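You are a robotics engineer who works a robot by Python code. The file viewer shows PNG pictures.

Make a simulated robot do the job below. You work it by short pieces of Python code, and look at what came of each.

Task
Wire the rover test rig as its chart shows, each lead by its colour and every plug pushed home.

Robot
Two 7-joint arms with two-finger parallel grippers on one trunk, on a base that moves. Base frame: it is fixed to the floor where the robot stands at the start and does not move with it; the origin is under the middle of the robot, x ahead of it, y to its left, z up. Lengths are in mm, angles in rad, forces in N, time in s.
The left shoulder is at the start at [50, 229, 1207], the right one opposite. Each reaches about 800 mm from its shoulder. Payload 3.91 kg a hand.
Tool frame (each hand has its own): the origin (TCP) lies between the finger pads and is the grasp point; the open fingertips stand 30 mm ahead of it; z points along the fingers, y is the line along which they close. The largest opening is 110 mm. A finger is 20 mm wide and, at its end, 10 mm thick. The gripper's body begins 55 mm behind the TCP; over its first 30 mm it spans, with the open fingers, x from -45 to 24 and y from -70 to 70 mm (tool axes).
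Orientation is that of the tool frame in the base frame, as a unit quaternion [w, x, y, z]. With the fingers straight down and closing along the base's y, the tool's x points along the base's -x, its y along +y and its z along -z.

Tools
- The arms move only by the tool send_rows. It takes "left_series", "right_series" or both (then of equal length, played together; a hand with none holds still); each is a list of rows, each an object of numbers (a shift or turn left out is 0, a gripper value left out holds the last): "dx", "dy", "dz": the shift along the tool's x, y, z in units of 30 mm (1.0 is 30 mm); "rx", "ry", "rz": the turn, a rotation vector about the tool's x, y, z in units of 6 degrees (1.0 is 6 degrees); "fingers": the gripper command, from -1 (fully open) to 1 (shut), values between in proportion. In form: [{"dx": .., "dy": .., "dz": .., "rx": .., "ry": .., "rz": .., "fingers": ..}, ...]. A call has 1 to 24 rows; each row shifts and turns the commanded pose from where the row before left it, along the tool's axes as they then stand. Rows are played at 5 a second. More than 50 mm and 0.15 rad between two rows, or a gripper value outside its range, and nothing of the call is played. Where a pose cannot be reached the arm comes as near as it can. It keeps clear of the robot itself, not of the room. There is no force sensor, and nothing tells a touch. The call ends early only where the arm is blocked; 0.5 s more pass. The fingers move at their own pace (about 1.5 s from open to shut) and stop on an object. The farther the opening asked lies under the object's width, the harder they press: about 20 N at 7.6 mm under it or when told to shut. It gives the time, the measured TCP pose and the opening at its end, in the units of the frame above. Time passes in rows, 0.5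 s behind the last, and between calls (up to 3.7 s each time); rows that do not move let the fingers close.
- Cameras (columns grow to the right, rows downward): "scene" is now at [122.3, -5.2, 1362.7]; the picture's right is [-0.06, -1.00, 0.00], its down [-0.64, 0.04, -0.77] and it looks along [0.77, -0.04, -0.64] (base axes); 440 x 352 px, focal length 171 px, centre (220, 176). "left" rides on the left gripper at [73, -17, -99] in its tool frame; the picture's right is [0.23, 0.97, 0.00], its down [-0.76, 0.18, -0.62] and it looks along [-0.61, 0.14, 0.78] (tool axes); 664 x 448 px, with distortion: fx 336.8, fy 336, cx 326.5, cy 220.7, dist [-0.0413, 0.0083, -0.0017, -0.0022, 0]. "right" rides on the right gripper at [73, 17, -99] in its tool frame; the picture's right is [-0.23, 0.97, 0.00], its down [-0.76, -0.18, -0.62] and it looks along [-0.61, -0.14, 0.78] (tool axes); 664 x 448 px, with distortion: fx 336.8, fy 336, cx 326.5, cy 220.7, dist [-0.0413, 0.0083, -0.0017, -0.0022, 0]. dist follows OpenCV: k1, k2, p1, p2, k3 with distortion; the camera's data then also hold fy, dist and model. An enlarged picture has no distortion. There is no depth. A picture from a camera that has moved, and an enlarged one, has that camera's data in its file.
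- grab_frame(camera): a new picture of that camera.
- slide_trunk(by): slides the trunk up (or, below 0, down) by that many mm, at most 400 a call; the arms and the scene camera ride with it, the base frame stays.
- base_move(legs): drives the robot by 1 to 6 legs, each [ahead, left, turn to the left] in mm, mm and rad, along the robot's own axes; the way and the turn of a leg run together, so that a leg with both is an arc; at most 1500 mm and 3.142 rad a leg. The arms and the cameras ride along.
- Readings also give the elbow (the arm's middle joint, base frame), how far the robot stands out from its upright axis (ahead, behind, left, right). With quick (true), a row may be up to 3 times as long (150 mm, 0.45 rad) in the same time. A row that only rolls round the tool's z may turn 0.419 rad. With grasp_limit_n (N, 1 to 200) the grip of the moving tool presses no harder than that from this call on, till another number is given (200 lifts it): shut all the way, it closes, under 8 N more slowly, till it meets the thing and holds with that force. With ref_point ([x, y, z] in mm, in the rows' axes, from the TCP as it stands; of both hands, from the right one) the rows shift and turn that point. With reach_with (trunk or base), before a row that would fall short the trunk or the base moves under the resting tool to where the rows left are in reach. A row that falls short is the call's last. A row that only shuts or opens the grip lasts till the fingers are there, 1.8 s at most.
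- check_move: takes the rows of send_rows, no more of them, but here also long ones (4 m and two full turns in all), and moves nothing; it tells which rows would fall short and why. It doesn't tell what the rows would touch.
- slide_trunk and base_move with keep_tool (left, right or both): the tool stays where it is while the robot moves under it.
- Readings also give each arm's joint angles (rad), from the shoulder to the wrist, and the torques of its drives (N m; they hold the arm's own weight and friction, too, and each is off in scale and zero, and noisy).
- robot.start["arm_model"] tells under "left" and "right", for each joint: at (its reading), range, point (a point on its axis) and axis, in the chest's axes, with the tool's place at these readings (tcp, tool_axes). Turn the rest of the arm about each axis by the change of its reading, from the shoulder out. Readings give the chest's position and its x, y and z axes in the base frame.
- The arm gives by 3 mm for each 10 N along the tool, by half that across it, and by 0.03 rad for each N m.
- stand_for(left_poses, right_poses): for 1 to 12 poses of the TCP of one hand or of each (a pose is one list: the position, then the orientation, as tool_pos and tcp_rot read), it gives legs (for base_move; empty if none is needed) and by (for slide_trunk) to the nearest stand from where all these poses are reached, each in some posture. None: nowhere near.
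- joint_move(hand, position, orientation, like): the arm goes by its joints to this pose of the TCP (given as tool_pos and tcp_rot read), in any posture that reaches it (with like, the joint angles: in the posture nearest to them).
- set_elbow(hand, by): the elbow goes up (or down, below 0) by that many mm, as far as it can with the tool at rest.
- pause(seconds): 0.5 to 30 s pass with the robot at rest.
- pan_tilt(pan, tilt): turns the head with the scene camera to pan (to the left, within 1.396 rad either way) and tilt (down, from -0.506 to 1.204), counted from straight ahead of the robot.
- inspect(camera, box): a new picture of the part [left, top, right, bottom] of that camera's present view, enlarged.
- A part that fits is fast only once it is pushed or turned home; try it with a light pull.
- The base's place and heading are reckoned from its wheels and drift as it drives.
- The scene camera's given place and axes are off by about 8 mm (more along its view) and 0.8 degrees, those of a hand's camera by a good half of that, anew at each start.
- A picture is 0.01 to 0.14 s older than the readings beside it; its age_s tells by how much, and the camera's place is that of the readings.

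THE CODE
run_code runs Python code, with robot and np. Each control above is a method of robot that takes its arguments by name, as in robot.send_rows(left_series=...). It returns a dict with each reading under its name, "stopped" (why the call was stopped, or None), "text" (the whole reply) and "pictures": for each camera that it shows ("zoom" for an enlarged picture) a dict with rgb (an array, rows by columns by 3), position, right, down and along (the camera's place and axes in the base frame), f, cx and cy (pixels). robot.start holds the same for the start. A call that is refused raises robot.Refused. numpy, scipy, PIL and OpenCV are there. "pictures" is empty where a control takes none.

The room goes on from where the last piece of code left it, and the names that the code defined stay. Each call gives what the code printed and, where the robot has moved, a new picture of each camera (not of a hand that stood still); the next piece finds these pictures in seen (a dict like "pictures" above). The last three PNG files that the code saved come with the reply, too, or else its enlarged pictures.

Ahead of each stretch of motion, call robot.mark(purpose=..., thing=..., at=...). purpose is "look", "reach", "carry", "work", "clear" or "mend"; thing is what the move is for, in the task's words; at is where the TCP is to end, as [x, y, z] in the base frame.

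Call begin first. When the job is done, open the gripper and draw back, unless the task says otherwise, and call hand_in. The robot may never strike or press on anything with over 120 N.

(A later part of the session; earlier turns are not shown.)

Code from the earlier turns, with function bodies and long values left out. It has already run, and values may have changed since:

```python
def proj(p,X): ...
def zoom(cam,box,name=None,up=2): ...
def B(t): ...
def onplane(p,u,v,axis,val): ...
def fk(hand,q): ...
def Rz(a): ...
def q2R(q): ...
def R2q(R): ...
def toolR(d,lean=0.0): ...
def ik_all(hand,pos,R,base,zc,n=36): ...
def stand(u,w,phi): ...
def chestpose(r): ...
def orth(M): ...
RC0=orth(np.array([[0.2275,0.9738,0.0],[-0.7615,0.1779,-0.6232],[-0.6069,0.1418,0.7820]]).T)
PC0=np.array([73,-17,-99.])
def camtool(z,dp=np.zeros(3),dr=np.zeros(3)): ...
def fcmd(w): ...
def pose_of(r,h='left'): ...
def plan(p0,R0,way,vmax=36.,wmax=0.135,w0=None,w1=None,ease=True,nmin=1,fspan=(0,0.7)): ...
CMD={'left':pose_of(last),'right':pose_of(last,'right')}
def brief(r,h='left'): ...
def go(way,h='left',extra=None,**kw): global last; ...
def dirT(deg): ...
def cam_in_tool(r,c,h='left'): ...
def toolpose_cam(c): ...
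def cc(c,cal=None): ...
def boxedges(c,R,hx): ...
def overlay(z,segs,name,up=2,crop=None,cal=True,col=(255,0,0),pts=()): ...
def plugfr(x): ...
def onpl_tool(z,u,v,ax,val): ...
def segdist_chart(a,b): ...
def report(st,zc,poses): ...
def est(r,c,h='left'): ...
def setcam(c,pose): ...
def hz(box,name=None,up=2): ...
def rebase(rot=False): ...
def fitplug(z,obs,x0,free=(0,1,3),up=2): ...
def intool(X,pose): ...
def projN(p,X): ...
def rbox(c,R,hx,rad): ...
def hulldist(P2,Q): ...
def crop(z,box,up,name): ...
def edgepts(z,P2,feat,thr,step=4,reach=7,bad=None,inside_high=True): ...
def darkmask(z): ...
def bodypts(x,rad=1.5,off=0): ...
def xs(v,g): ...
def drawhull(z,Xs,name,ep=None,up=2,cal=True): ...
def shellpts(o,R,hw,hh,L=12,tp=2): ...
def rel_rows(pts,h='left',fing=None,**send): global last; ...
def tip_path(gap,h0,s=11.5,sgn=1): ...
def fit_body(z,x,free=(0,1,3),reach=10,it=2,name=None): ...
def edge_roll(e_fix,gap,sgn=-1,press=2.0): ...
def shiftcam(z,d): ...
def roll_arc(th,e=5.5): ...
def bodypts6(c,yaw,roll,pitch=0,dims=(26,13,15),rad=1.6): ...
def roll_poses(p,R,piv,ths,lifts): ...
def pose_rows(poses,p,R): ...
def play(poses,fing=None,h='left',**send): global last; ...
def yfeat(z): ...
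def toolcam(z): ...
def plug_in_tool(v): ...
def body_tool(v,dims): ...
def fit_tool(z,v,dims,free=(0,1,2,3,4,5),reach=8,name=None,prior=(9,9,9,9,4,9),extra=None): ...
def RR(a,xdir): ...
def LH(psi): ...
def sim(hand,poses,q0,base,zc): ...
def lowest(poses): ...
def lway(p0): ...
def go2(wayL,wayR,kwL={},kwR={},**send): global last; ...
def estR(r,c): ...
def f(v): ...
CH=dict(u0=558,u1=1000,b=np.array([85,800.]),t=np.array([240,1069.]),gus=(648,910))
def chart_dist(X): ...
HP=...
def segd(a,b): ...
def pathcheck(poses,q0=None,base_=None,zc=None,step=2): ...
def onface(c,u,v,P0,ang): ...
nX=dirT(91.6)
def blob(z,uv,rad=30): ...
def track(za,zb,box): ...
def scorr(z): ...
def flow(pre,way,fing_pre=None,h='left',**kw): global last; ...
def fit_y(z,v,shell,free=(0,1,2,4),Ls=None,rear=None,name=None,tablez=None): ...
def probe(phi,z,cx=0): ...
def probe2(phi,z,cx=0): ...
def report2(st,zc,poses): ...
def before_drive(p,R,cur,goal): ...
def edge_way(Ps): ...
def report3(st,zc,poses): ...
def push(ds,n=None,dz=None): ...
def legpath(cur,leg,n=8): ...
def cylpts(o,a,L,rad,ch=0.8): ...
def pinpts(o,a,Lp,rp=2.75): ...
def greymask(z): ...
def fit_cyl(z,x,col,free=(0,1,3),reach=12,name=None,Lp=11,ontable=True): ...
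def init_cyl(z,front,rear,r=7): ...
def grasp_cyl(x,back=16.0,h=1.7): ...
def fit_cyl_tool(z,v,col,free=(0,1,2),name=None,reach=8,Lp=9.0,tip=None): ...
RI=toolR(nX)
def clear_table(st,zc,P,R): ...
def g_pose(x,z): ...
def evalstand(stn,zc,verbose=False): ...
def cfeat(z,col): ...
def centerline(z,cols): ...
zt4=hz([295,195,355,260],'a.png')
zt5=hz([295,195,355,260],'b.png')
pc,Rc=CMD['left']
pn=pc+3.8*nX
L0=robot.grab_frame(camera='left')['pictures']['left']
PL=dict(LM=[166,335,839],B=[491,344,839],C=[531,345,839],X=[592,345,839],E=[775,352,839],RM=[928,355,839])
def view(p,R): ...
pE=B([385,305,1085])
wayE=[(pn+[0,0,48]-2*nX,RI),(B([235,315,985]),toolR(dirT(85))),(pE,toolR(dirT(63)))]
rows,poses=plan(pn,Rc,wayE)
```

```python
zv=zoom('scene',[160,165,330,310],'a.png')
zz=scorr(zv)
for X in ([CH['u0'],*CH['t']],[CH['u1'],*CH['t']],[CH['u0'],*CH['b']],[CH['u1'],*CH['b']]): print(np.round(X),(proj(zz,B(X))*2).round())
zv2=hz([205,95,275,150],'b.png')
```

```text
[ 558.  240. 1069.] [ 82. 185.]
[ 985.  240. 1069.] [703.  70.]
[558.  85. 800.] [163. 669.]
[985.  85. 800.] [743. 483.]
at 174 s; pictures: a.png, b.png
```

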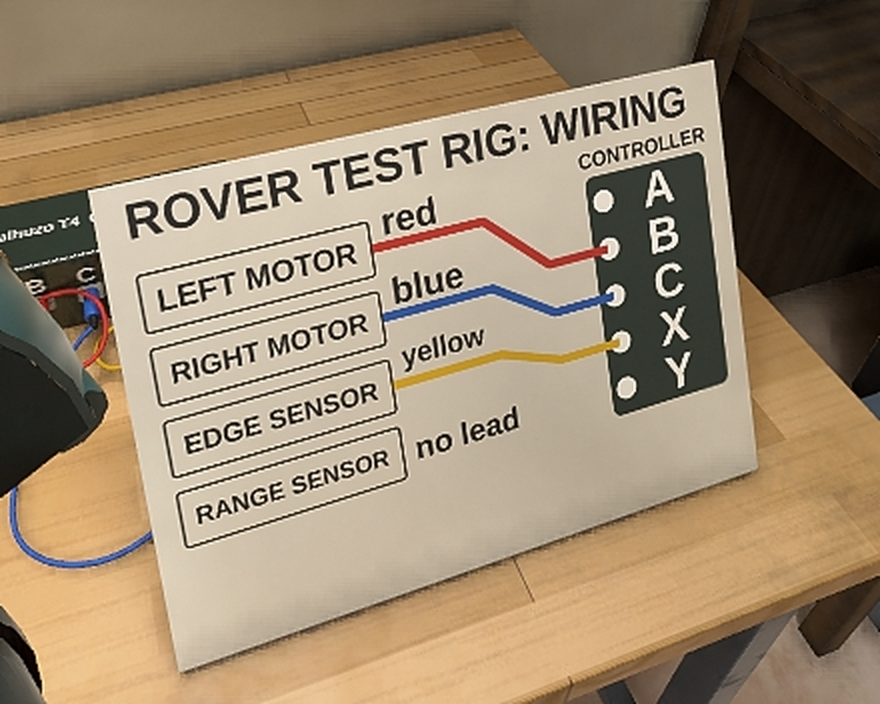

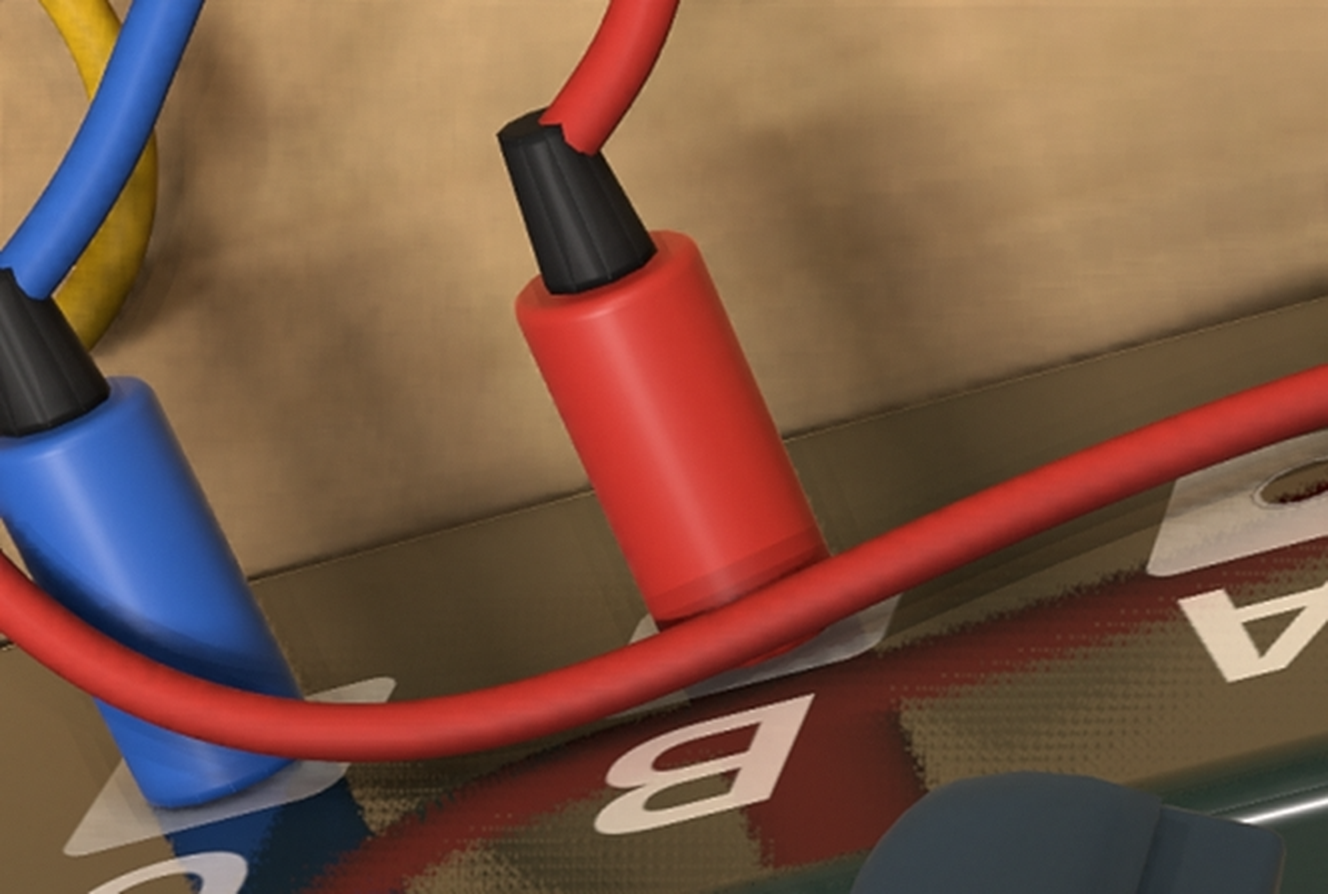

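Request:
hand_in()

```text
Handed in.
```

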